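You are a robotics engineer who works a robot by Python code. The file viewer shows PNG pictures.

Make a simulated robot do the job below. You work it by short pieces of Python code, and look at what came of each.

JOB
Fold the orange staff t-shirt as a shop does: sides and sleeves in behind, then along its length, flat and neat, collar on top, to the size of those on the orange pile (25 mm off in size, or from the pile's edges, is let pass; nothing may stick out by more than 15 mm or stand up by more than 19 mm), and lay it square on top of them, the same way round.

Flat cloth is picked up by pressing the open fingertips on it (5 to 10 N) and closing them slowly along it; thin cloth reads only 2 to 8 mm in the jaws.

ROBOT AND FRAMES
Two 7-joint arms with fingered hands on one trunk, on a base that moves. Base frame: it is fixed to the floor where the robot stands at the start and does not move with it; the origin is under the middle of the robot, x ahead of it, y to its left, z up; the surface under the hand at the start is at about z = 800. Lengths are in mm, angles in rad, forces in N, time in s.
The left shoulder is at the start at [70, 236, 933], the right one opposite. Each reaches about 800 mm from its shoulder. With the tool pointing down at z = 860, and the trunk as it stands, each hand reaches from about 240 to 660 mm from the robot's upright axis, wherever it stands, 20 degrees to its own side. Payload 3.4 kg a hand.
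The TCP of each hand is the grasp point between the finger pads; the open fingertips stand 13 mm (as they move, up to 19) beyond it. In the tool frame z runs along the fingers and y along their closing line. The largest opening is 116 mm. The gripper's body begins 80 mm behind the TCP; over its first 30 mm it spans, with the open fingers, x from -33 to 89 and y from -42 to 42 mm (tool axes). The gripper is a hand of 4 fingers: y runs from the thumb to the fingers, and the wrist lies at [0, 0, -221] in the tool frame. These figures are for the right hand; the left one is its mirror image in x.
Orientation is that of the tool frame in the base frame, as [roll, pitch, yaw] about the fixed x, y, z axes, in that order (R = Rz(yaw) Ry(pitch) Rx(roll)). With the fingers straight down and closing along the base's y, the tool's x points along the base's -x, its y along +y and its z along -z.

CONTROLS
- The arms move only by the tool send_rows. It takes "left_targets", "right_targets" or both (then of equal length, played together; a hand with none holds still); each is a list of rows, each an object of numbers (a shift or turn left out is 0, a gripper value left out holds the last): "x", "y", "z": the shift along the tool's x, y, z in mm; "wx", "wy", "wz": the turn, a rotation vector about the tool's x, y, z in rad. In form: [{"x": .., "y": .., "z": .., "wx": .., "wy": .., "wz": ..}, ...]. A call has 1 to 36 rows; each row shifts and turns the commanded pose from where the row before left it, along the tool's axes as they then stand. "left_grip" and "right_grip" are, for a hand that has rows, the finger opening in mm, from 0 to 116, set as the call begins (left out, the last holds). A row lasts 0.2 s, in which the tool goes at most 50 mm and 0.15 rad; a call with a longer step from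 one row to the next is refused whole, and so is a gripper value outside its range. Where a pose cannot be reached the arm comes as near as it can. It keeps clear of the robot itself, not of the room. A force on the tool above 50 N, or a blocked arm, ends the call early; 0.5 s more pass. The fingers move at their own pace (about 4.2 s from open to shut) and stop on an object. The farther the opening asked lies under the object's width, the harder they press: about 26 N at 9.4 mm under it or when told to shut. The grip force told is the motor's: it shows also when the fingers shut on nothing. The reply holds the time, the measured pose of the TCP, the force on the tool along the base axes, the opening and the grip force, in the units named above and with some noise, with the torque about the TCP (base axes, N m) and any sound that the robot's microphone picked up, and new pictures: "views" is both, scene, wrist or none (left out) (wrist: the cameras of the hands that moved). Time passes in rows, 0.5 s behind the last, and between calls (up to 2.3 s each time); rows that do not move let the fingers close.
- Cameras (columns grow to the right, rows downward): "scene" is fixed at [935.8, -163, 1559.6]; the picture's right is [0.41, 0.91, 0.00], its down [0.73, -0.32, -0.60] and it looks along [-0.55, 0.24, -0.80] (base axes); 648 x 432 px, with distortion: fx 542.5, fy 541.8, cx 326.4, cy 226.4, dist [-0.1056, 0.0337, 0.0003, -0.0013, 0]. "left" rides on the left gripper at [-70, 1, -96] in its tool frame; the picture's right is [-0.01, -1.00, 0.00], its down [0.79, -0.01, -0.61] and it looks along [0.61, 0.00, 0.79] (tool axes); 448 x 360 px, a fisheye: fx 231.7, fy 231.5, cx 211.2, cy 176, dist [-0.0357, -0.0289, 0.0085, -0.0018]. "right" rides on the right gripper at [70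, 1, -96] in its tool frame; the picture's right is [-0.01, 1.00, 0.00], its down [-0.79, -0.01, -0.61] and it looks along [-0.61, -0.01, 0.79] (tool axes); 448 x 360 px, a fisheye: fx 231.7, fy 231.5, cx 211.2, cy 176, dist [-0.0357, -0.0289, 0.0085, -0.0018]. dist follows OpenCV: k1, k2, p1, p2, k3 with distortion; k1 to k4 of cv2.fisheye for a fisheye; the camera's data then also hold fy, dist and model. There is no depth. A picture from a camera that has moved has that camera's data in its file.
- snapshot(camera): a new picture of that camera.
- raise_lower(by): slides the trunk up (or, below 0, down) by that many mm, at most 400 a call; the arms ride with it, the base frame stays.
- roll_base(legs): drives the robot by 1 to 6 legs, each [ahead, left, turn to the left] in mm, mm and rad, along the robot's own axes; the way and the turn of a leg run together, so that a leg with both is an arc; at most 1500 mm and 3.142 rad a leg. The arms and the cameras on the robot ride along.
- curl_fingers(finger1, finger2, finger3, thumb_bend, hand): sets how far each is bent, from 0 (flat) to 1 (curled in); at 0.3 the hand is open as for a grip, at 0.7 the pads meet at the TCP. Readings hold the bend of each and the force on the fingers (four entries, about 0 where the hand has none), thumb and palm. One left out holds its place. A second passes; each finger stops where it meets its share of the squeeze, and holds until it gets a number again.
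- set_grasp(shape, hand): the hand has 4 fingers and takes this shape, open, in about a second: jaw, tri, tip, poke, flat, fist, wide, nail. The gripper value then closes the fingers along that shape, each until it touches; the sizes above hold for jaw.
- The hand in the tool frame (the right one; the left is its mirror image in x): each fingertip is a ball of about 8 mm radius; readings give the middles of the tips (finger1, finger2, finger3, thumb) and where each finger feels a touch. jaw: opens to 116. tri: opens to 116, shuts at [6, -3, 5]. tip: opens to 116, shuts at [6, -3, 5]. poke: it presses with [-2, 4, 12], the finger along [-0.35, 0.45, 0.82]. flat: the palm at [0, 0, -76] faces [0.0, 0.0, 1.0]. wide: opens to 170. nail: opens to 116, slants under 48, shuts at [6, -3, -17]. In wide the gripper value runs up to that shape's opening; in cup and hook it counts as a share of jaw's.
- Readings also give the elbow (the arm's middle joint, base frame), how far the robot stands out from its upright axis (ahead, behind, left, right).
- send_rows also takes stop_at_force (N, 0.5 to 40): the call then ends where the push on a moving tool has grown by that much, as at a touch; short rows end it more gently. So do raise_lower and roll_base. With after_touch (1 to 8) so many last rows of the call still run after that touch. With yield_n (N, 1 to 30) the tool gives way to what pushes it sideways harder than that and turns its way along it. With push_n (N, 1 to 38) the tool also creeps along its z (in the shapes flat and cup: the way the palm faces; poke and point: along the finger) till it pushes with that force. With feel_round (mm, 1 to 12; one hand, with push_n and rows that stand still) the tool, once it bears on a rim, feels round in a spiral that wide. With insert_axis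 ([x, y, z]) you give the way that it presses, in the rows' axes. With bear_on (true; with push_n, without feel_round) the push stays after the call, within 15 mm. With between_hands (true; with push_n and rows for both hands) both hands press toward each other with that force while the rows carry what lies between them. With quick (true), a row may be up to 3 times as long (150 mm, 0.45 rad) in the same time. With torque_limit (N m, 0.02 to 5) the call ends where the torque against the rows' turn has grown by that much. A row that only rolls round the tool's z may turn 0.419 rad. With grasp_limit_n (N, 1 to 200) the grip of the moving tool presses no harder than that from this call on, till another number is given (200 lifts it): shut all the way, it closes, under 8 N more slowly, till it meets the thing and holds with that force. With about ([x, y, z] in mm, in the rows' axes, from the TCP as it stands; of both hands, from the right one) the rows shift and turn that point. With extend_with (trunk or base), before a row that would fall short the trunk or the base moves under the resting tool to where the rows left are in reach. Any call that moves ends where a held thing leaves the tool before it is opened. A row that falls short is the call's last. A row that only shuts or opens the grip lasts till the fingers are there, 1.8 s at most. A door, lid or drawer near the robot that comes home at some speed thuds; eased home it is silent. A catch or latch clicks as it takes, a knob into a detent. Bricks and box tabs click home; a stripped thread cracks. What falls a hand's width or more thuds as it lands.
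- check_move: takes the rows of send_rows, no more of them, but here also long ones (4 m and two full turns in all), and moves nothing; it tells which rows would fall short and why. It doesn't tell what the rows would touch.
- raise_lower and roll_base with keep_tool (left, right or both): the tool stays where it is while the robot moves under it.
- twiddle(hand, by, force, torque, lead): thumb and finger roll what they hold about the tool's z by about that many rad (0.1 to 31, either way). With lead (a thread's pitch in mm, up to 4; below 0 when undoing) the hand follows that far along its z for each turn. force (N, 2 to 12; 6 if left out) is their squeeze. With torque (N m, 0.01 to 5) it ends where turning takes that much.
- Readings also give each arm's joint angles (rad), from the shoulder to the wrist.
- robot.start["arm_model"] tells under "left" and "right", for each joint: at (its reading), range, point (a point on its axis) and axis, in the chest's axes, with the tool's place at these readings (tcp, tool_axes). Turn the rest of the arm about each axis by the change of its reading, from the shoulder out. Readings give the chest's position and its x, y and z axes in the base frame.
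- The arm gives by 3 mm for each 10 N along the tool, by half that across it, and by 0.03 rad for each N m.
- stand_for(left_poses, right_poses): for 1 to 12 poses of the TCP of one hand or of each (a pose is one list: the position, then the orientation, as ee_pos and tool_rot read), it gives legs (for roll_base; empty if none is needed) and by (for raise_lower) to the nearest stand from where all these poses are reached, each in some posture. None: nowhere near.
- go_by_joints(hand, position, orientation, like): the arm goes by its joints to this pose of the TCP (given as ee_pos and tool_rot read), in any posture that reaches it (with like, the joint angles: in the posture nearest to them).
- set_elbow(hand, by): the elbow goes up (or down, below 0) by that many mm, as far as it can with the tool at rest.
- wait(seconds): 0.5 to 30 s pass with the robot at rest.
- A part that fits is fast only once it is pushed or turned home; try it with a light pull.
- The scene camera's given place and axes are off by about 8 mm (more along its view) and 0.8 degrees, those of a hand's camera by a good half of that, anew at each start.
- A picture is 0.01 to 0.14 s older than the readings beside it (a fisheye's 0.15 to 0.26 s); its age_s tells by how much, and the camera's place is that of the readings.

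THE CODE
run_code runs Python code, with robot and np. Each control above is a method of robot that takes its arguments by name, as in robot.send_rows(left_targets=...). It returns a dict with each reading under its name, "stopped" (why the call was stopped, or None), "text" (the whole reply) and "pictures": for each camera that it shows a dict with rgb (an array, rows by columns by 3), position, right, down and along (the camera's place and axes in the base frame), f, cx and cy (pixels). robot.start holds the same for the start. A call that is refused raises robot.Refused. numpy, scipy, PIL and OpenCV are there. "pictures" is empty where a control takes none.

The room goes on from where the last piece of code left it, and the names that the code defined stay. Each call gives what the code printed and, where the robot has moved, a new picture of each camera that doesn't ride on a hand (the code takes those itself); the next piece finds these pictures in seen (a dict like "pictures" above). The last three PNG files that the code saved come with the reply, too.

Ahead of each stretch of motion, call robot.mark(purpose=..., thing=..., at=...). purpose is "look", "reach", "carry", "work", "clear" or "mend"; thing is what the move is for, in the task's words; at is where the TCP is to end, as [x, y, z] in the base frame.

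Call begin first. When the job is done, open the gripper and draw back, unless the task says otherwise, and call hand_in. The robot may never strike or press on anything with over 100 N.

Request:
begin()

```text
The code runs in /workdir/runs/start0.
clock: 0.0
left_ee_pos: [454.4, 293.3, 1054.1]
left_tool_rot: [3.138, -0.002, 3.136]
left_ft_force: [0.0, 0.0, 0.0]
left_torque: [0.0, 0.0, 0.0]
left_gripper_width: 115.9
left_grip_force: 0.0
left_shape: jaw
left_bend: [0.3, 0.3, 0.3, 0.3]
left_finger forces: [0.1, 0.0, 0.0, 0.0, 0.0, 0.0]
left_fingertips: [[-19.5, 65.9, 5.1], [20.0, 66.0, 5.7], [18.8, -65.9, 5.3], [-19.2, -66.6, 4.2]]
left_joint angles: [2.754, 0.539, -2.436, 1.141, -0.71, 1.929, -1.262]
left_elbow: [183.0, 360.0, 1151.0]
right_ee_pos: [488.2, -174.1, 1068.7]
right_tool_rot: [3.138, -0.002, 3.14]
right_ft_force: [0.0, 0.0, 0.0]
right_torque: [0.0, 0.0, 0.0]
right_gripper_width: 115.9
right_grip_force: 0.1
right_shape: jaw
right_bend: [0.3, 0.3, 0.3, 0.3]
right_finger forces: [0.1, 0.0, 0.0, 0.0, 0.0, 0.0]
right_fingertips: [[18.6, 65.9, 4.5], [-18.2, 66.1, 5.0], [-19.4, -65.5, 4.8], [19.3, -65.6, 4.9]]
right_joint angles: [2.513, 0.258, -2.142, 0.822, -0.731, 2.009, 2.059]
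right_elbow: [241.0, -282.0, 1143.0]
trunk travel left (down, up): [-439.0, 501.0]
robot x, y, heading: [-3.7, -0.1, 0.003]
stands out: [550.0, 260.0, 440.0, 360.0]
chest position: [2.4, 0.4, 932.6]
chest axes: [[1.0, 0.0, -0.0026], [0.0, 1.0, -0.0005], [0.0026, 0.0005, 1.0]]
at 0 s; pictures: scene
```

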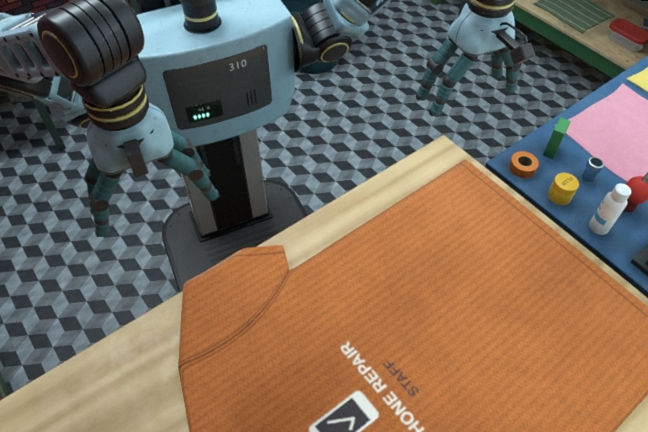

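```python
from PIL import Image
import cv2, json
print(robot.start.keys())
pics={}
for c in ['scene','left','right']:
    r=robot.snapshot(camera=c)
    p=r['pictures'][c]; pics[c]=p
    print(c,{k:v for k,v in p.items() if k!='rgb'})
    Image.fromarray(p['rgb']).resize((p['rgb'].shape[1]*2,p['rgb'].shape[0]*2),Image.LANCZOS).save(f'{c}.png')
print(robot.start['arm_model'])
```

```text
dict_keys(['stopped', 'text', 'clock', 'left_ee_pos', 'left_tool_rot', 'left_ft_force', 'left_torque', 'left_gripper_width', 'left_grip_force', 'left_shape', 'left_bend', 'left_finger forces', 'left_fingertips', 'left_joint angles', 'left_elbow', 'right_ee_pos', 'right_tool_rot', 'right_ft_force', 'right_torque', 'right_gripper_width', 'right_grip_force', 'right_shape', 'right_bend', 'right_finger forces', 'right_fingertips', 'right_joint angles', 'right_elbow', 'trunk travel left (down, up)', 'robot x, y, heading', 'stands out', 'chest position', 'chest axes', 'pictures', 'arm_model'])
scene {'position': array([ 935.8, -163. , 1559.6]), 'right': array([0.406 , 0.9139, 0.    ]), 'down': array([ 0.7292, -0.3239, -0.6028]), 'along': array([-0.5509,  0.2447, -0.7979]), 'f': 542.5, 'cx': 326.4, 'cy': 226.4, 'fy': 541.8, 'dist': array([-0.1056,  0.0337,  0.0003, -0.0013,  0.    ]), 'model': 'radial', 'age_s': 0.078}
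left {'position': array([ 524.6,  293.6, 1150.1]), 'right': array([ 0.0032, -1.    , -0.003 ]), 'down': array([-0.7939, -0.0043,  0.6081]), 'along': array([-6.081e-01,  4.000e-04, -7.939e-01]), 'f': 231.7, 'cx': 211.2, 'cy': 176.0, 'fy': 231.5, 'dist': array([-0.0357, -0.0289,  0.0085, -0.0018]), 'model': 'fisheye', 'age_s': 0.198}
right {'position': array([ 418.7, -173.9, 1164.3]), 'right': array([0.0106, 0.9999, 0.0017]), 'down': array([ 0.7955, -0.0095,  0.6059]), 'along': array([ 0.6059, -0.005 , -0.7956]), 'f': 231.7, 'cx': 211.2, 'cy': 176.0, 'fy': 231.5, 'dist': array([-0.0357, -0.0289,  0.0085, -0.0018]), 'model': 'fisheye', 'age_s': 0.197}
{'left': {'at': [2.75326, 0.53878, -2.43596, 1.1411, -0.70965, 1.92789, -1.26135], 'range': [[-1.15192, 2.96706], [-0.40143, 2.56563], [-2.56563, 2.56563], [0.03491, 2.51327], [-2.86234, 2.86234], [-2.00713, 2.00713], [-3.00197, 3.00197]], 'point': [[67.6, 168.8, 0.3], [67.6, 235.7, 0.4], [94.1, 277.7, 65.6], [179.7, 360.0, 218.6], [264.6, 351.6, 273.1], [448.1, 291.2, 345.6], [448.3, 291.5, 290.6]], 'axis': [[0.0, -1.0, -0.0005], [-0.9265, -0.0002, 0.3762], [-0.3229, -0.5128, -0.7955], [0.4539, 0.6536, -0.6056], [-0.8895, 0.2923, -0.3511], [0.3102, 0.9507, 0.0058], [-0.0034, -0.005, 1.0]], 'slides': [False, False, False, False, False, False, False], 'tcp': [448.9, 292.4, 124.2], 'tool_axes': [[-1.0, 0.0059, -0.0034], [0.0059, 1.0, 0.005], [0.0034, 0.005, -1.0]]}, 'right': {'at': [2.5138, 0.25761, -2.14187, 0.82275, -0.73147, 2.00887, 2.05984], 'range': [[-1.15192, 2.96706], [-0.40143, 2.56563], [-2.56563, 2.56563], [0.03491, 2.51327], [-2.86234, 2.86234], [-2.00713, 2.00713], [-3.00197, 3.00197]], 'point': [[67.6, -169.6, 0.2], [67.6, -236.5, 0.2], [114.0, -257.5, 64.5], [238.5, -283.0, 210.5], [316.9, -263.1, 271.4], [481.6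, -175.9, 360.0], [481.9, -175.7, 305.0]], 'axis': [[0.0, -1.0, -0.0005], [0.8109, 0.0003, -0.5852], [0.5659, -0.2552, 0.784], [-0.6016, 0.5224, 0.6043], [0.7982, 0.4228, 0.4291], [-0.4687, 0.8834, 0.0013], [0.0041, 0.0036, -1.0]], 'slides': [False, False, False, False, False, False, False], 'tcp': [482.5, -175.1, 138.6], 'tool_axes': [[-1.0, 0.0014, -0.0041], [0.0013, 1.0, 0.0037], [0.0041, 0.0036, -1.0]]}}
at 0 s; pictures: scene.png, left.png, right.png
```

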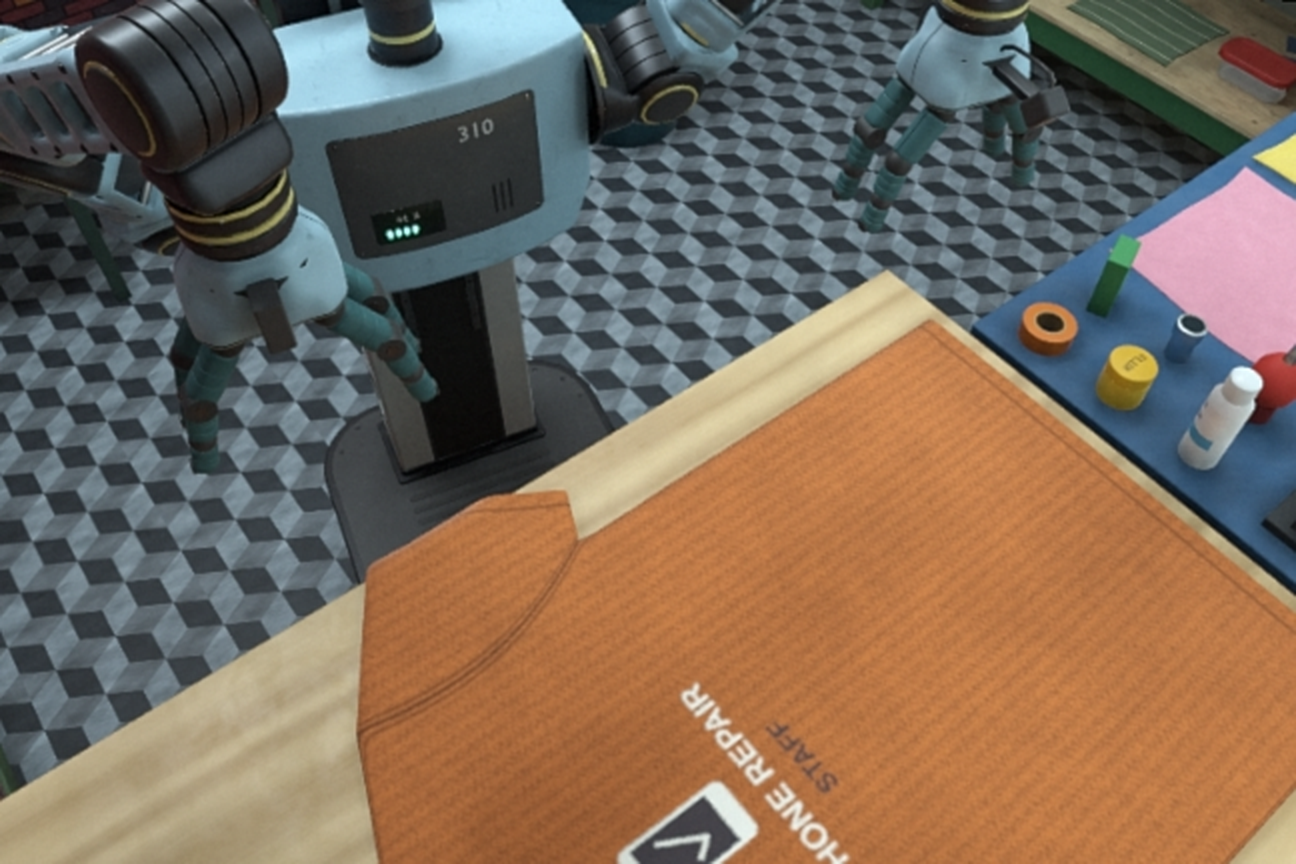

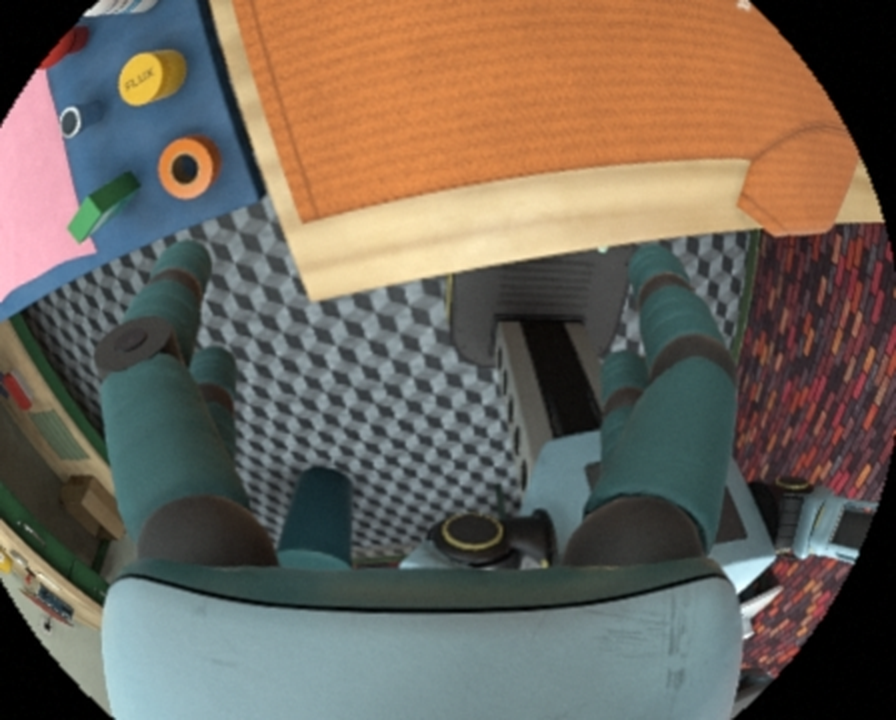

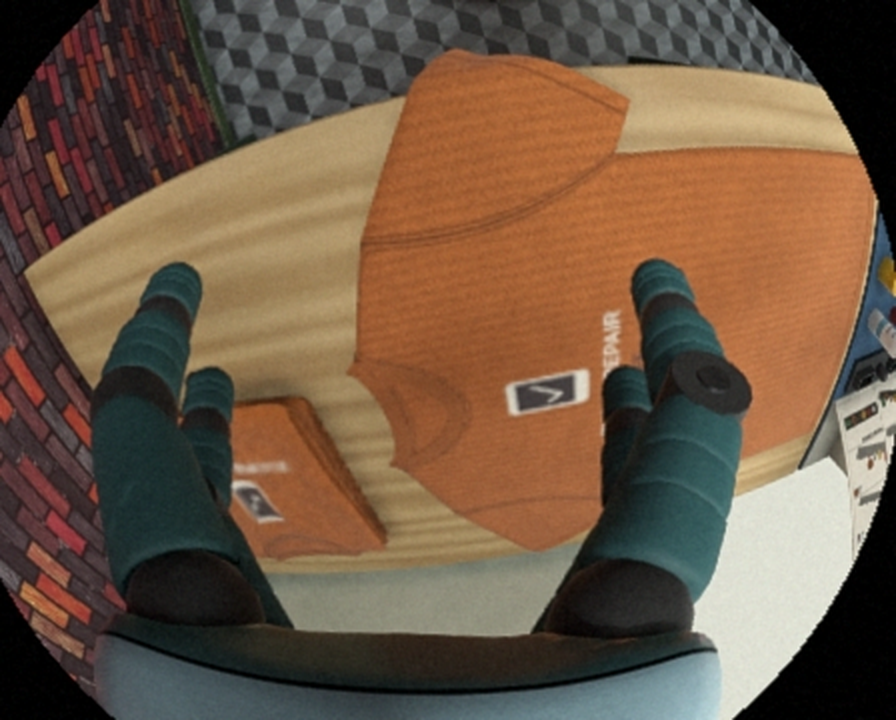

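```python
def proj(p,P):
    P=np.asarray(P,float); d=P-np.asarray(p['position'])
    x=d@np.asarray(p['right']); y=d@np.asarray(p['down']); z=d@np.asarray(p['along'])
    k=p['dist']
    if p['model']=='fisheye':
        r=np.hypot(x,y); th=np.arctan2(r,z)
        td=th*(1+k[0]*th**2+k[1]*th**4+k[2]*th**6+k[3]*th**8)
        s=td/np.maximum(r,1e-9)
        u=p['f']*x*s+p['cx']; v=p['fy']*y*s+p['cy']
        ok=th<1.35
    else:
        a=x/z;b=y/z;r2=a*a+b*b
        rad=1+k[0]*r2+k[1]*r2**2+k[4]*r2**3
        u=p['f']*(a*rad+2*k[2]*a*b+k[3]*(r2+2*a*a))+p['cx']
        v=p['fy']*(b*rad+k[2]*(r2+2*b*b)+2*k[3]*a*b)+p['cy']
        ok=(z>0)&(r2<1.2)
    return np.where(ok,u,-1e3),np.where(ok,v,-1e3)
def ray(p,u,v):
    K=np.array([[p['f'],0,p['cx']],[0,p['fy'],p['cy']],[0,0,1.]])
    if p['model']=='fisheye':
        a=(u-p['cx'])/p['f'];b=(v-p['cy'])/p['fy'];td=np.hypot(a,b);k=p['dist']
        ths=np.linspace(0,1.45,3000); tds=ths*(1+k[0]*ths**2+k[1]*ths**4+k[2]*ths**6+k[3]*ths**8)
        th=np.interp(td,tds,ths)
        d=np.array([np.sin(th)*a/max(td,1e-9),np.sin(th)*b/max(td,1e-9),np.cos(th)])
    else:
        q=cv2.undistortPoints(np.array([[[u,v]]],float),K,np.array(p['dist'],float))[0,0]
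        d=np.array([q[0],q[1],1.])
    w=d[0]*np.asarray(p['right'])+d[1]*np.asarray(p['down'])+d[2]*np.asarray(p['along'])
    return w/np.linalg.norm(w)
def back(p,u,v,z=800):
    w=ray(p,u,v);o=np.asarray(p['position']);return o+w*(z-o[2])/w[2]
def ortho(p,z=800,xr=(200,1200),yr=(-900,600),s=1.0,grid=100,name=None):
    # picture: up = +x, left = +y
    xs=np.arange(xr[1],xr[0],-1/s);ys=np.arange(yr[1],yr[0],-1/s)
    Y,X=np.meshgrid(ys,xs);P=np.stack([X,Y,np.full_like(X,z)],-1)
    u,v=proj(p,P)
    im=cv2.remap(p['rgb'],u.astype(np.float32),v.astype(np.float32),cv2.INTER_CUBIC)
    im=np.ascontiguousarray(im)
    if grid:
        ov=im.copy()
        for x in range(int(np.ceil(xr[0]/grid))*grid,xr[1]+1,grid):
            r=int(round((xr[1]-x)*s));cv2.line(ov,(0,r),(im.shape[1],r),(0,255,255),1)
        for y in range(int(np.ceil(yr[0]/grid))*grid,yr[1]+1,grid):
            c=int(round((yr[1]-y)*s));cv2.line(ov,(c,0),(c,im.shape[0]),(0,255,255),1)
        im=cv2.addWeighted(ov,0.35,im,0.65,0)
        for x in range(int(np.ceil(xr[0]/grid))*grid,xr[1]+1,grid):
            r=int(round((xr[1]-x)*s));cv2.putText(im,str(x),(2,r-2),0,0.4,(255,255,255),1)
        for y in range(int(np.ceil(yr[0]/grid))*grid,yr[1]+1,grid):
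            c=int(round((yr[1]-y)*s));cv2.putText(im,str(y),(c+2,12),0,0.4,(255,255,255),1)
    if name: Image.fromarray(im).save(name)
    return im
for c in pics: ortho(pics[c],name=f'o_{c}.png',s=0.9)
```

```text
at 0 s; pictures: o_scene.png, o_left.png, o_right.png
```

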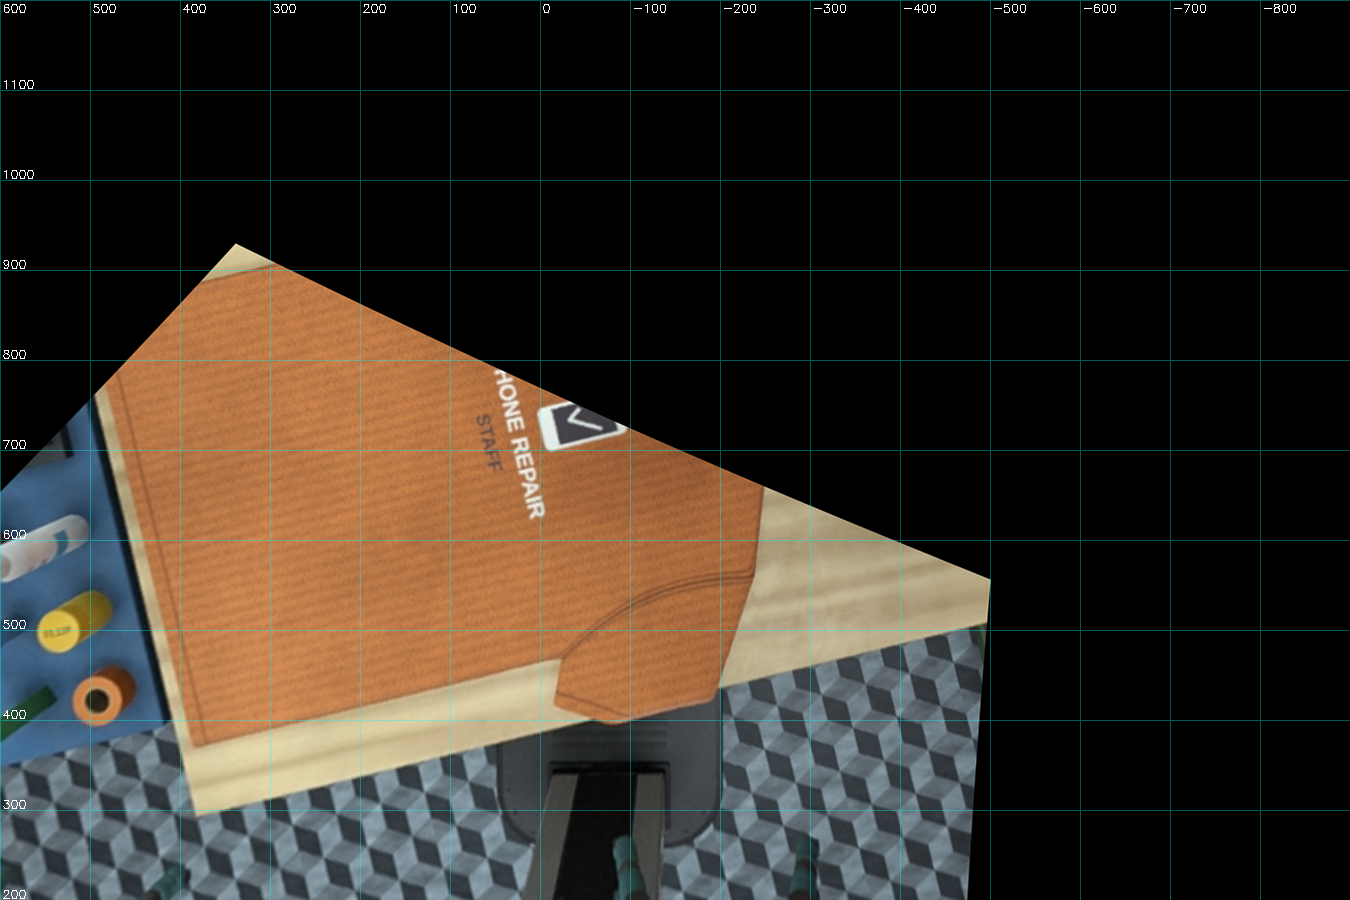

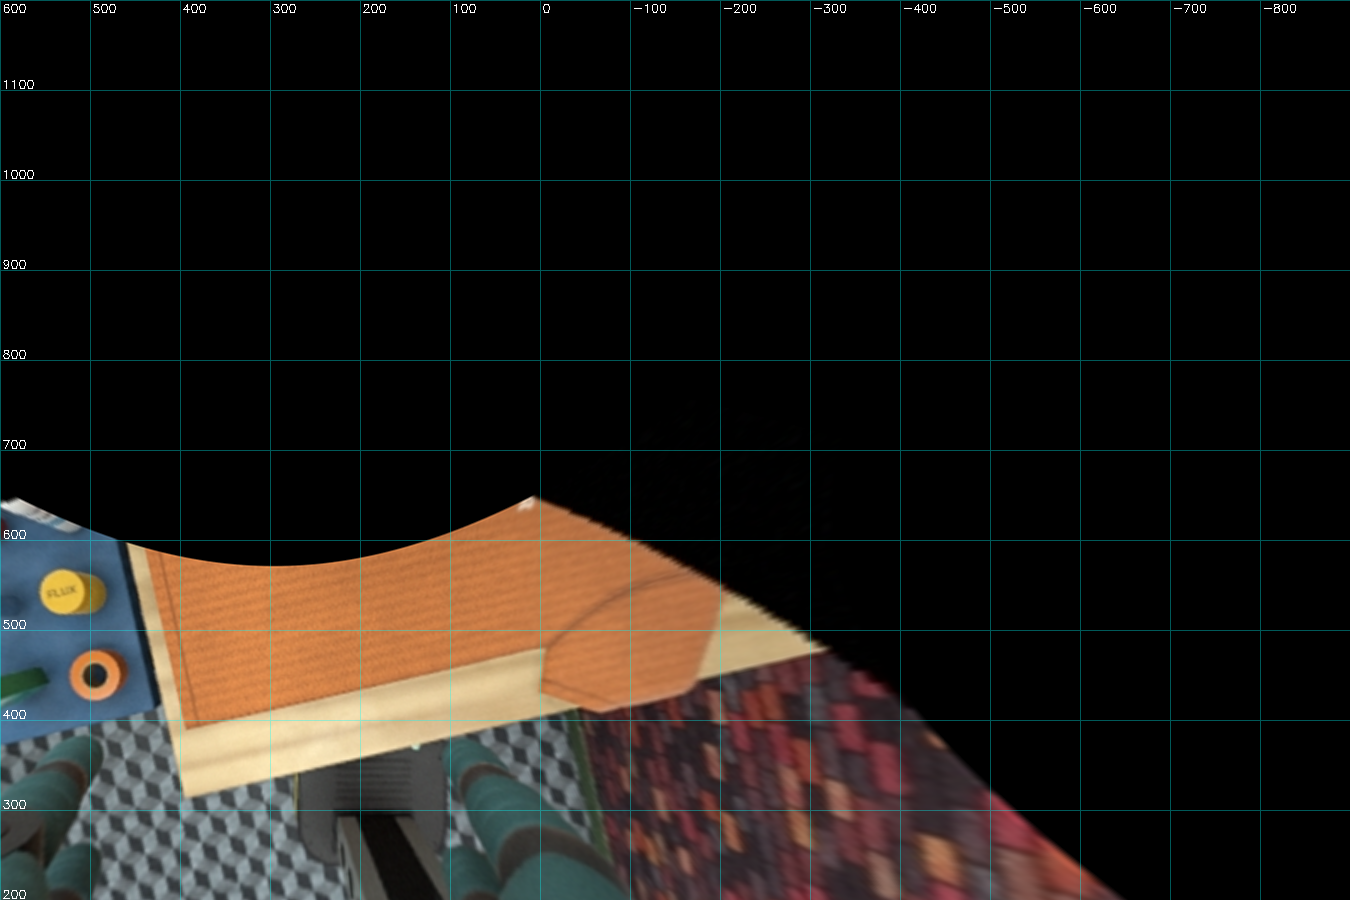

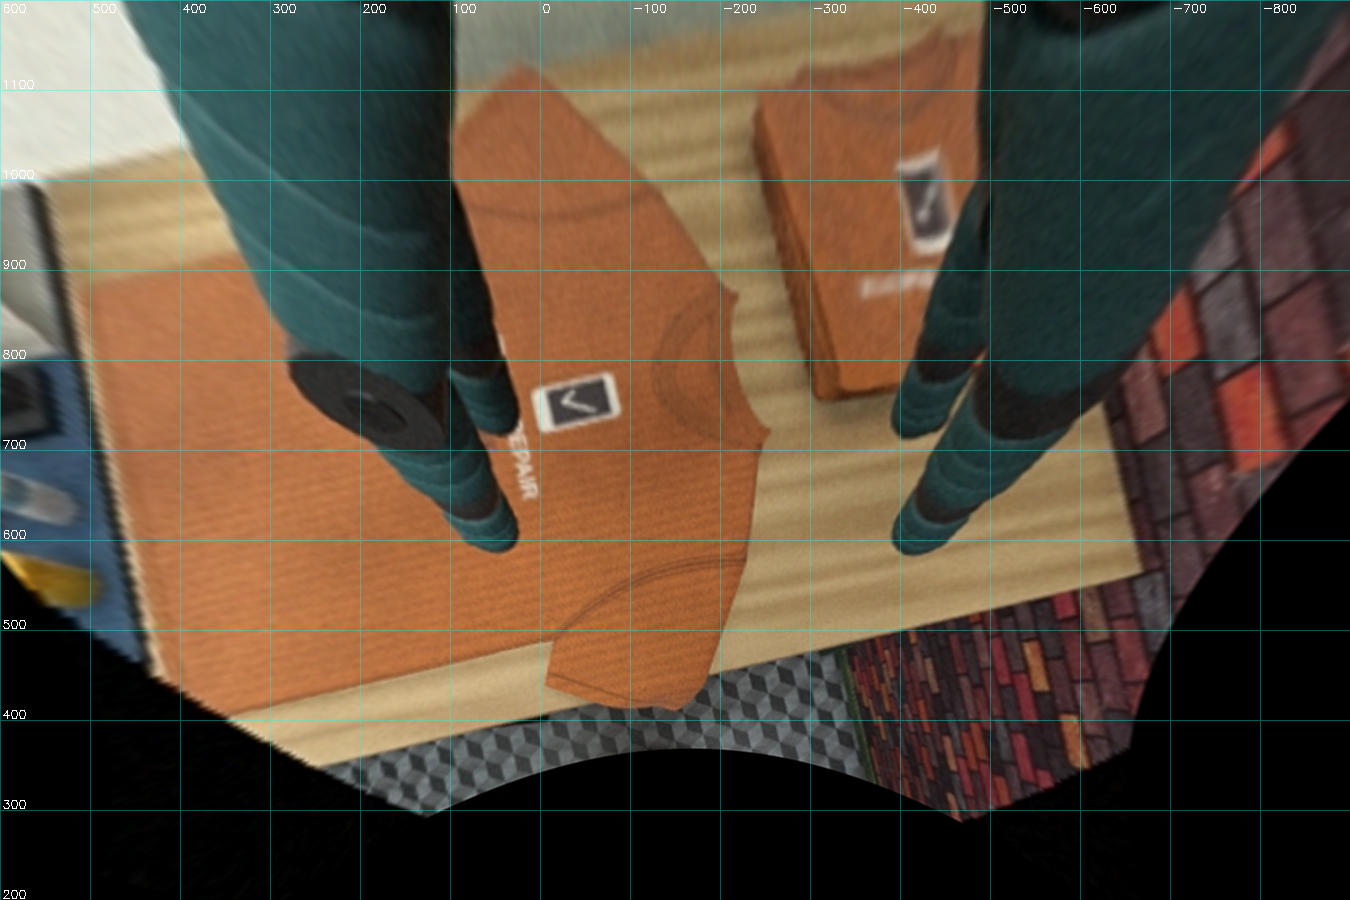

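```python
def avg_snap(c,n=6):
    ps=[robot.snapshot(camera=c)['pictures'][c] for _ in range(n)]
    p=dict(ps[-1]); p['rgb']=np.mean([q['rgb'].astype(float) for q in ps],0).round().astype(np.uint8); return p
P0={c:avg_snap(c) for c in ['scene','left','right']}
def crop(p,box,s,name):
    im=Image.fromarray(p['rgb']).crop(box); im.resize((im.width*s,im.height*s),Image.BICUBIC).save(name)
crop(P0['right'],(90,150,330,300),5,'a.png')
ortho(P0['right'],z=0,xr=(-600,1400),yr=(-1500,700),s=0.5,grid=200,name='b.png')
ortho(P0['left'],z=0,xr=(-1200,800),yr=(-1500,1200),s=0.45,grid=200,name='c.png')
print(robot.snapshot(camera='left')['text'])
```

```text
taken
at 0 s; pictures: a.png, b.png, c.png
```

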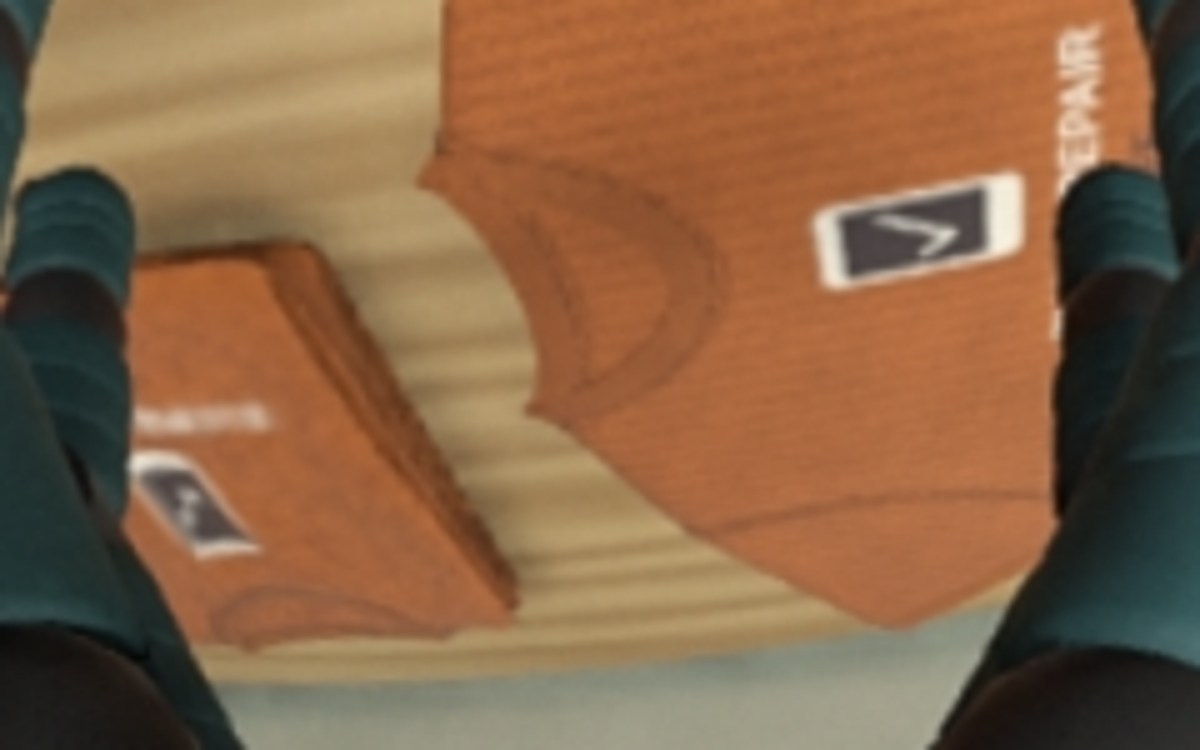

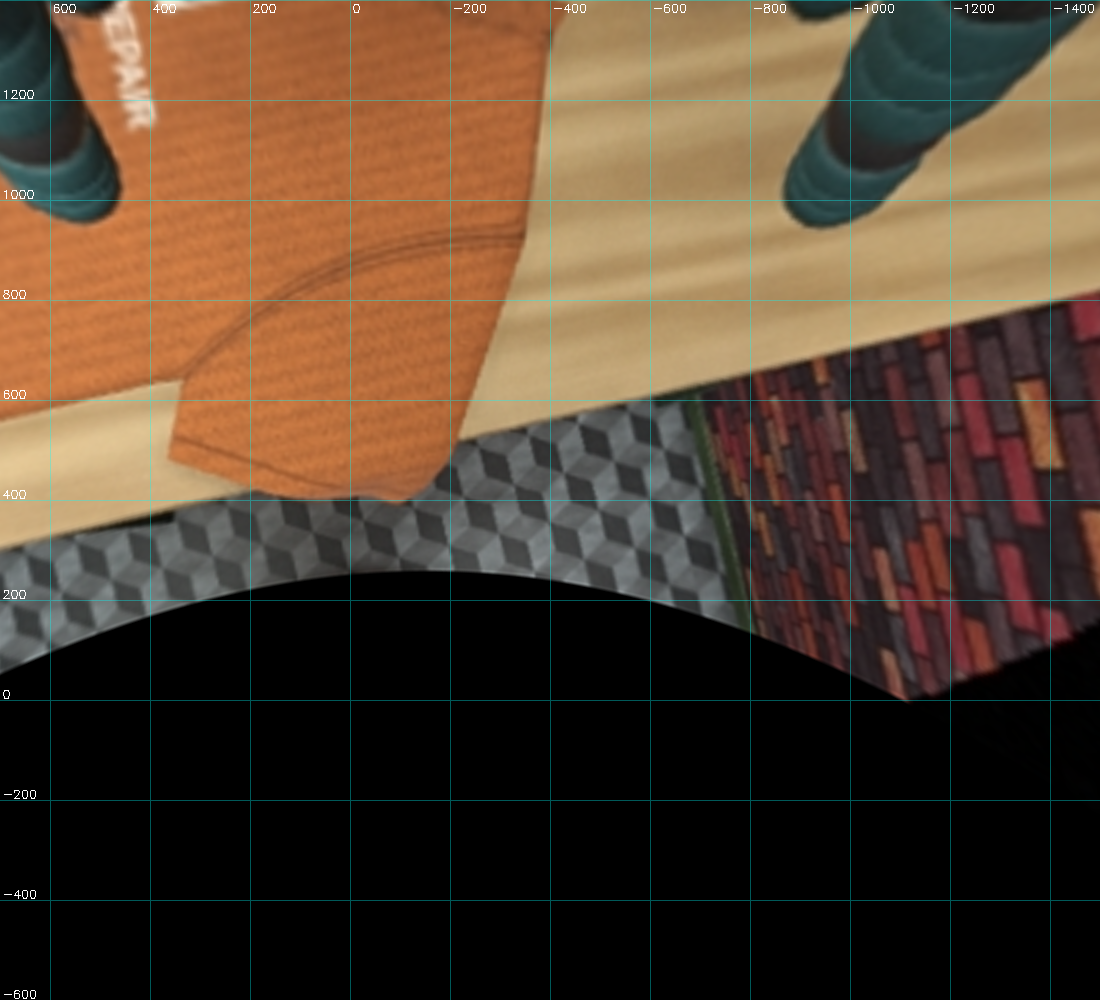

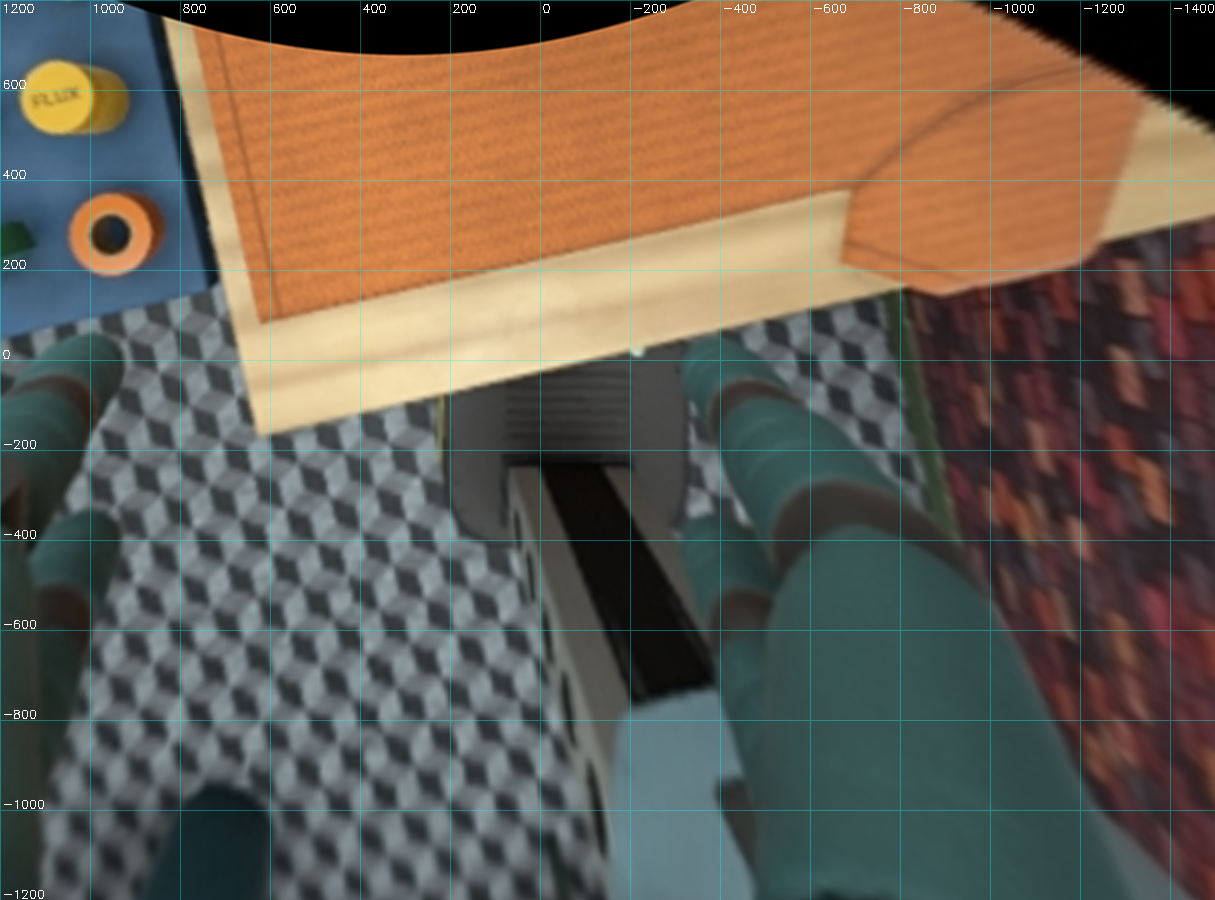

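```python
import time
from scipy.spatial.transform import Rotation as Ro, Slerp
TH=np.radians(13.2)
def RT(): return Ro.from_euler('z',TH).as_matrix()
def t2b(p): return RT()@np.asarray(p,float)
def b2t(p): return RT().T@np.asarray(p,float)
def tcam(p):
    q=dict(p)
    for k in ['position','right','down','along']: q[k]=b2t(p[k])
    return q
S=dict(robot.start)
def upd(r):
    global S
    S.update({k:v for k,v in r.items() if k not in('pictures',)}); return r
def pose(h):  # table frame
    return b2t(S[h+'_ee_pos']), RT().T@Ro.from_euler('xyz',S[h+'_tool_rot']).as_matrix()
R0=np.array([[-1,0,0],[0,1,0],[0,0,-1.]])
def ori(yaw=0,fwd=0,lean=0):
    # yaw about z (deg); fwd: fingers point toward +X; lean: fingers point toward +Y
    return Ro.from_euler('x',np.radians(lean)).as_matrix()@Ro.from_euler('y',-np.radians(fwd)).as_matrix()@Ro.from_euler('z',np.radians(yaw)).as_matrix()@R0
def rows_from(start,poses):
    p,R=start; out=[]
    for q,Q in poses:
        d=R.T@(np.asarray(q)-p); w=Ro.from_matrix(R.T@Q).as_rotvec()
        out.append(dict(x=float(d[0]),y=float(d[1]),z=float(d[2]),wx=float(w[0]),wy=float(w[1]),wz=float(w[2])))
        p,R=np.asarray(q,float),Q
    return out
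def ease(n,a=0.25):
    t=(np.arange(n)+0.5)/n; v=np.minimum(1,np.minimum(t,1-t)/a) if a>0 else np.ones(n); s=np.cumsum(v); return s/s[-1]
def line(start,end,n,a=0.25):
    sl=Slerp([0,1],Ro.from_matrix([start[1],end[1]]))
    return [(start[0]+(np.asarray(end[0],float)-start[0])*s, sl(min(s,1)).as_matrix()) for s in ease(n,a)]
def show(r):
    print('stopped:',r.get('stopped'),'t',r.get('clock'))
    for h in ['left','right']:
        if h+'_ee_pos' in r:
            p,R=pose(h)
            print(h,'T',p.round(1),'z_t',R[:,2].round(2),'y_t',R[:,1].round(2),'F',b2t(r[h+'_ft_force']).round(1),'w',r[h+'_gripper_width'],'gf',r[h+'_grip_force'],'elb',b2t(r[h+'_elbow']).round(),'q',r[h+'_joint angles'])
    if 'robot x, y, heading' in r:
        x,y,hd=r['robot x, y, heading']; print('base T',b2t([x,y,0])[:2].round(1),round(np.degrees(hd-TH),1),'chest z',r['chest position'][2],'out',r['stands out'])
def tback(p,u,v,z=800): return back(tcam(p),u,v,z)
def tortho(p,**k):
    k.setdefault('xr',(300,1150));k.setdefault('yr',(-850,500))
    return ortho(tcam(p),**k)
for c in P0: tortho(P0[c],name=f'o_{c}.png',s=1.0)
show(S)
```

```text
stopped: None t 0.0
left T [ 509.4  181.8 1054.1] z_t [-0.  0. -1.] y_t [0.23 0.97 0.  ] F [0. 0. 0.] w 115.9 gf 0.0 elb [ 260.  309. 1151.] q [2.754, 0.539, -2.436, 1.141, -0.71, 1.929, -1.262]
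right T [ 435.5 -281.  1068.7] z_t [-0.  0. -1.] y_t [0.23 0.97 0.  ] F [0. 0. 0.] w 115.9 gf 0.1 elb [ 170. -330. 1143.] q [2.513, 0.258, -2.142, 0.822, -0.731, 2.009, 2.059]
base T [-3.6  0.7] -13.0 chest z 932.6 out [550.0, 260.0, 440.0, 360.0]
at 0 s; pictures: o_scene.png, o_left.png, o_right.png
```

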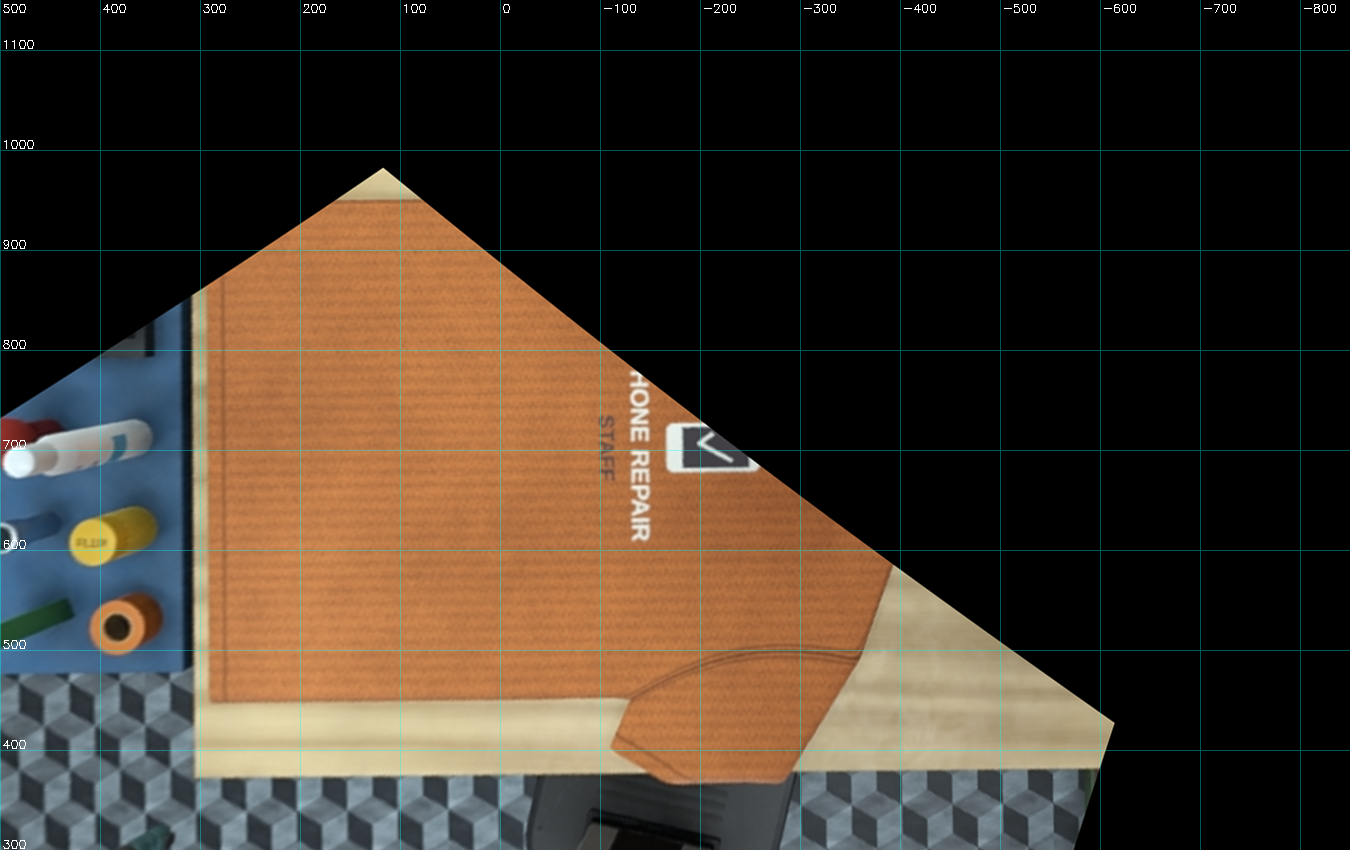

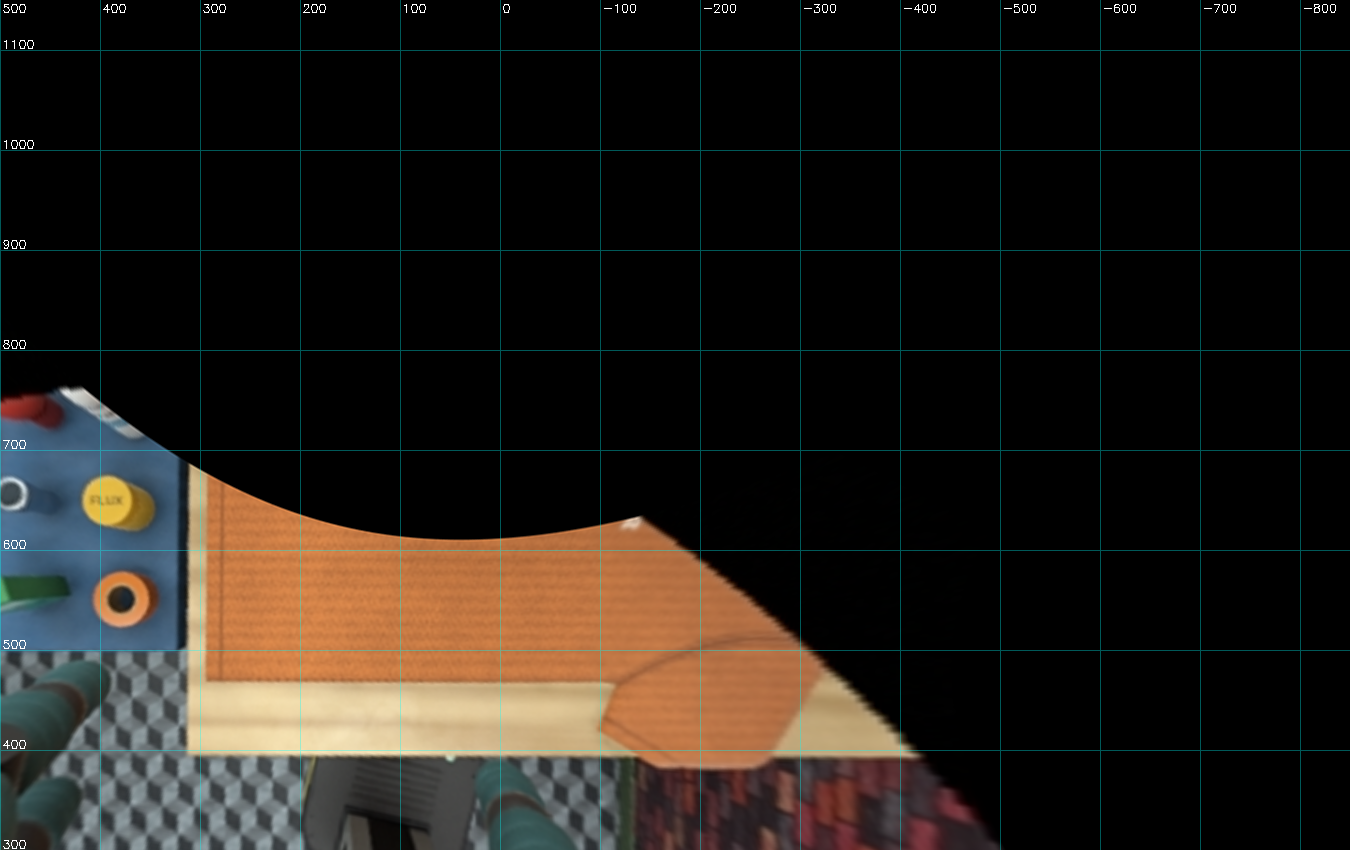

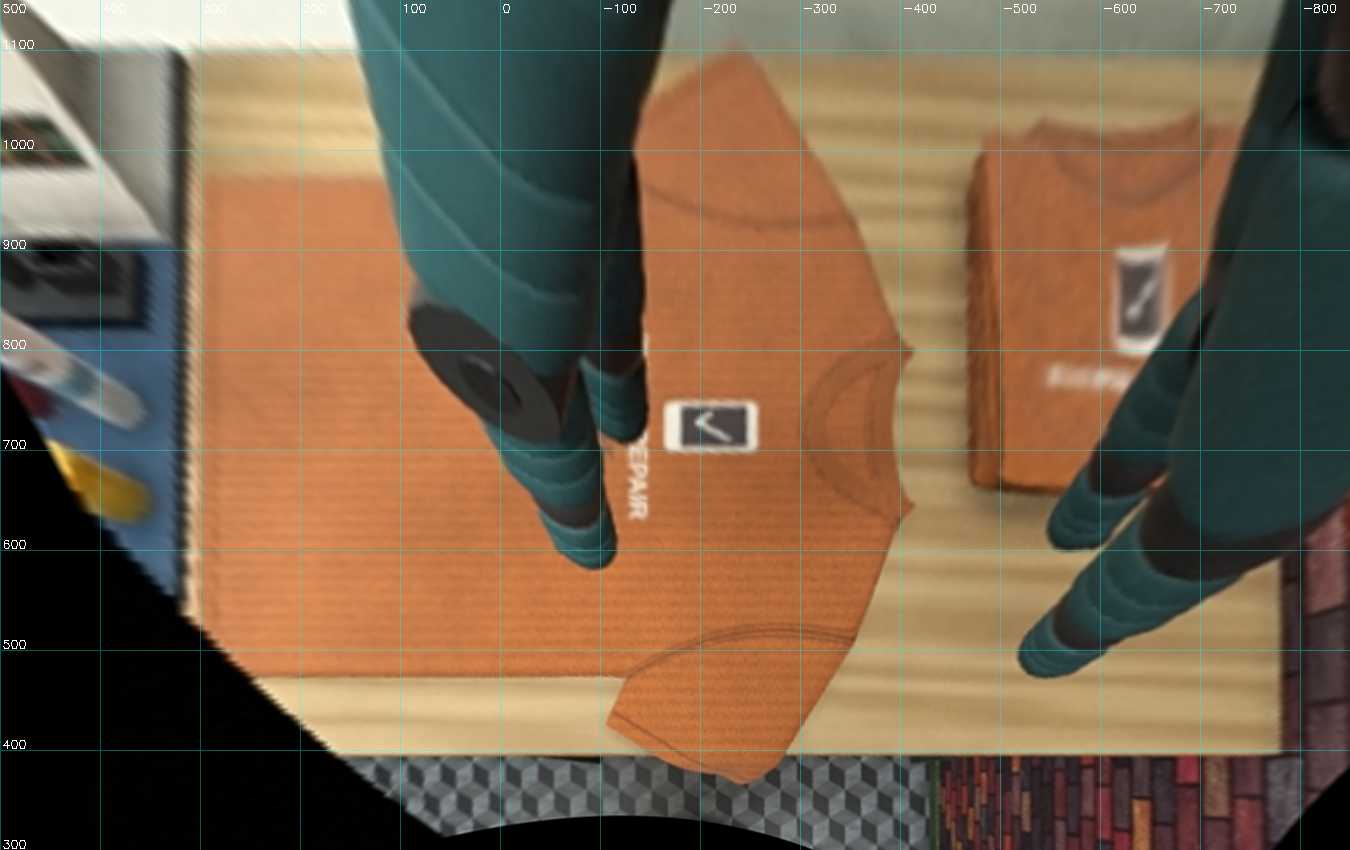

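```python
st=pose('right')
tgt=(b2t([610,-395,1085]),st[1])
rows=rows_from(st,line(st,tgt,8))
print(robot.check_move(right_targets=rows)['text'])
robot.mark(purpose='look',thing='orange pile',at=[610,-395,1085])
r=upd(robot.send_rows(right_targets=rows)); show(r)
P1=avg_snap('right')
crop(P1,(0,0,448,360),3,'a.png')
tortho(P1,z=800,name='b.png',xr=(500,1150),yr=(-850,-150),s=1.5,grid=50)
```

```text
right hand would fall short: row 3, 4, 5, 6, 7, 8 (row 3: joint 3, 6 at its end (1 is at the shoulder); short by 32.0 mm and 0.0 rad; the last pose is in reach with the trunk moved by 250.0 mm; with extend_with the robot looks for a place from which the rows are in reach)
right fingertips at the last pose, as now bent (base frame): [[590.0, -330.0, 1081.0], [628.0, -330.0, 1081.0], [628.0, -462.0, 1081.0], [590.0, -462.0, 1081.0]]
stopped: None t 1.8
left T [ 509.2  181.7 1053.9] z_t [-0.  0. -1.] y_t [0.23 0.97 0.  ] F [-0.  -0.1  0.2] w 115.9 gf 0.0 elb [ 260.  309. 1150.] q [2.752, 0.539, -2.436, 1.14, -0.709, 1.929, -1.262]
right T [ 447.9 -331.5 1071.4] z_t [ 0. -0. -1.] y_t [ 0.23  0.97 -0.  ] F [ 0.  -0.4  0. ] w 115.9 gf 0.0 elb [ 181. -311. 1142.] q [2.527, 0.154, -2.555, 0.609, -0.489, 2.005, 1.78]
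base T [-3.6  0.7] -13.0 chest z 932.4 out [550.0, 260.0, 440.0, 330.0]
at 2 s; pictures: scene, a.png, b.png
```

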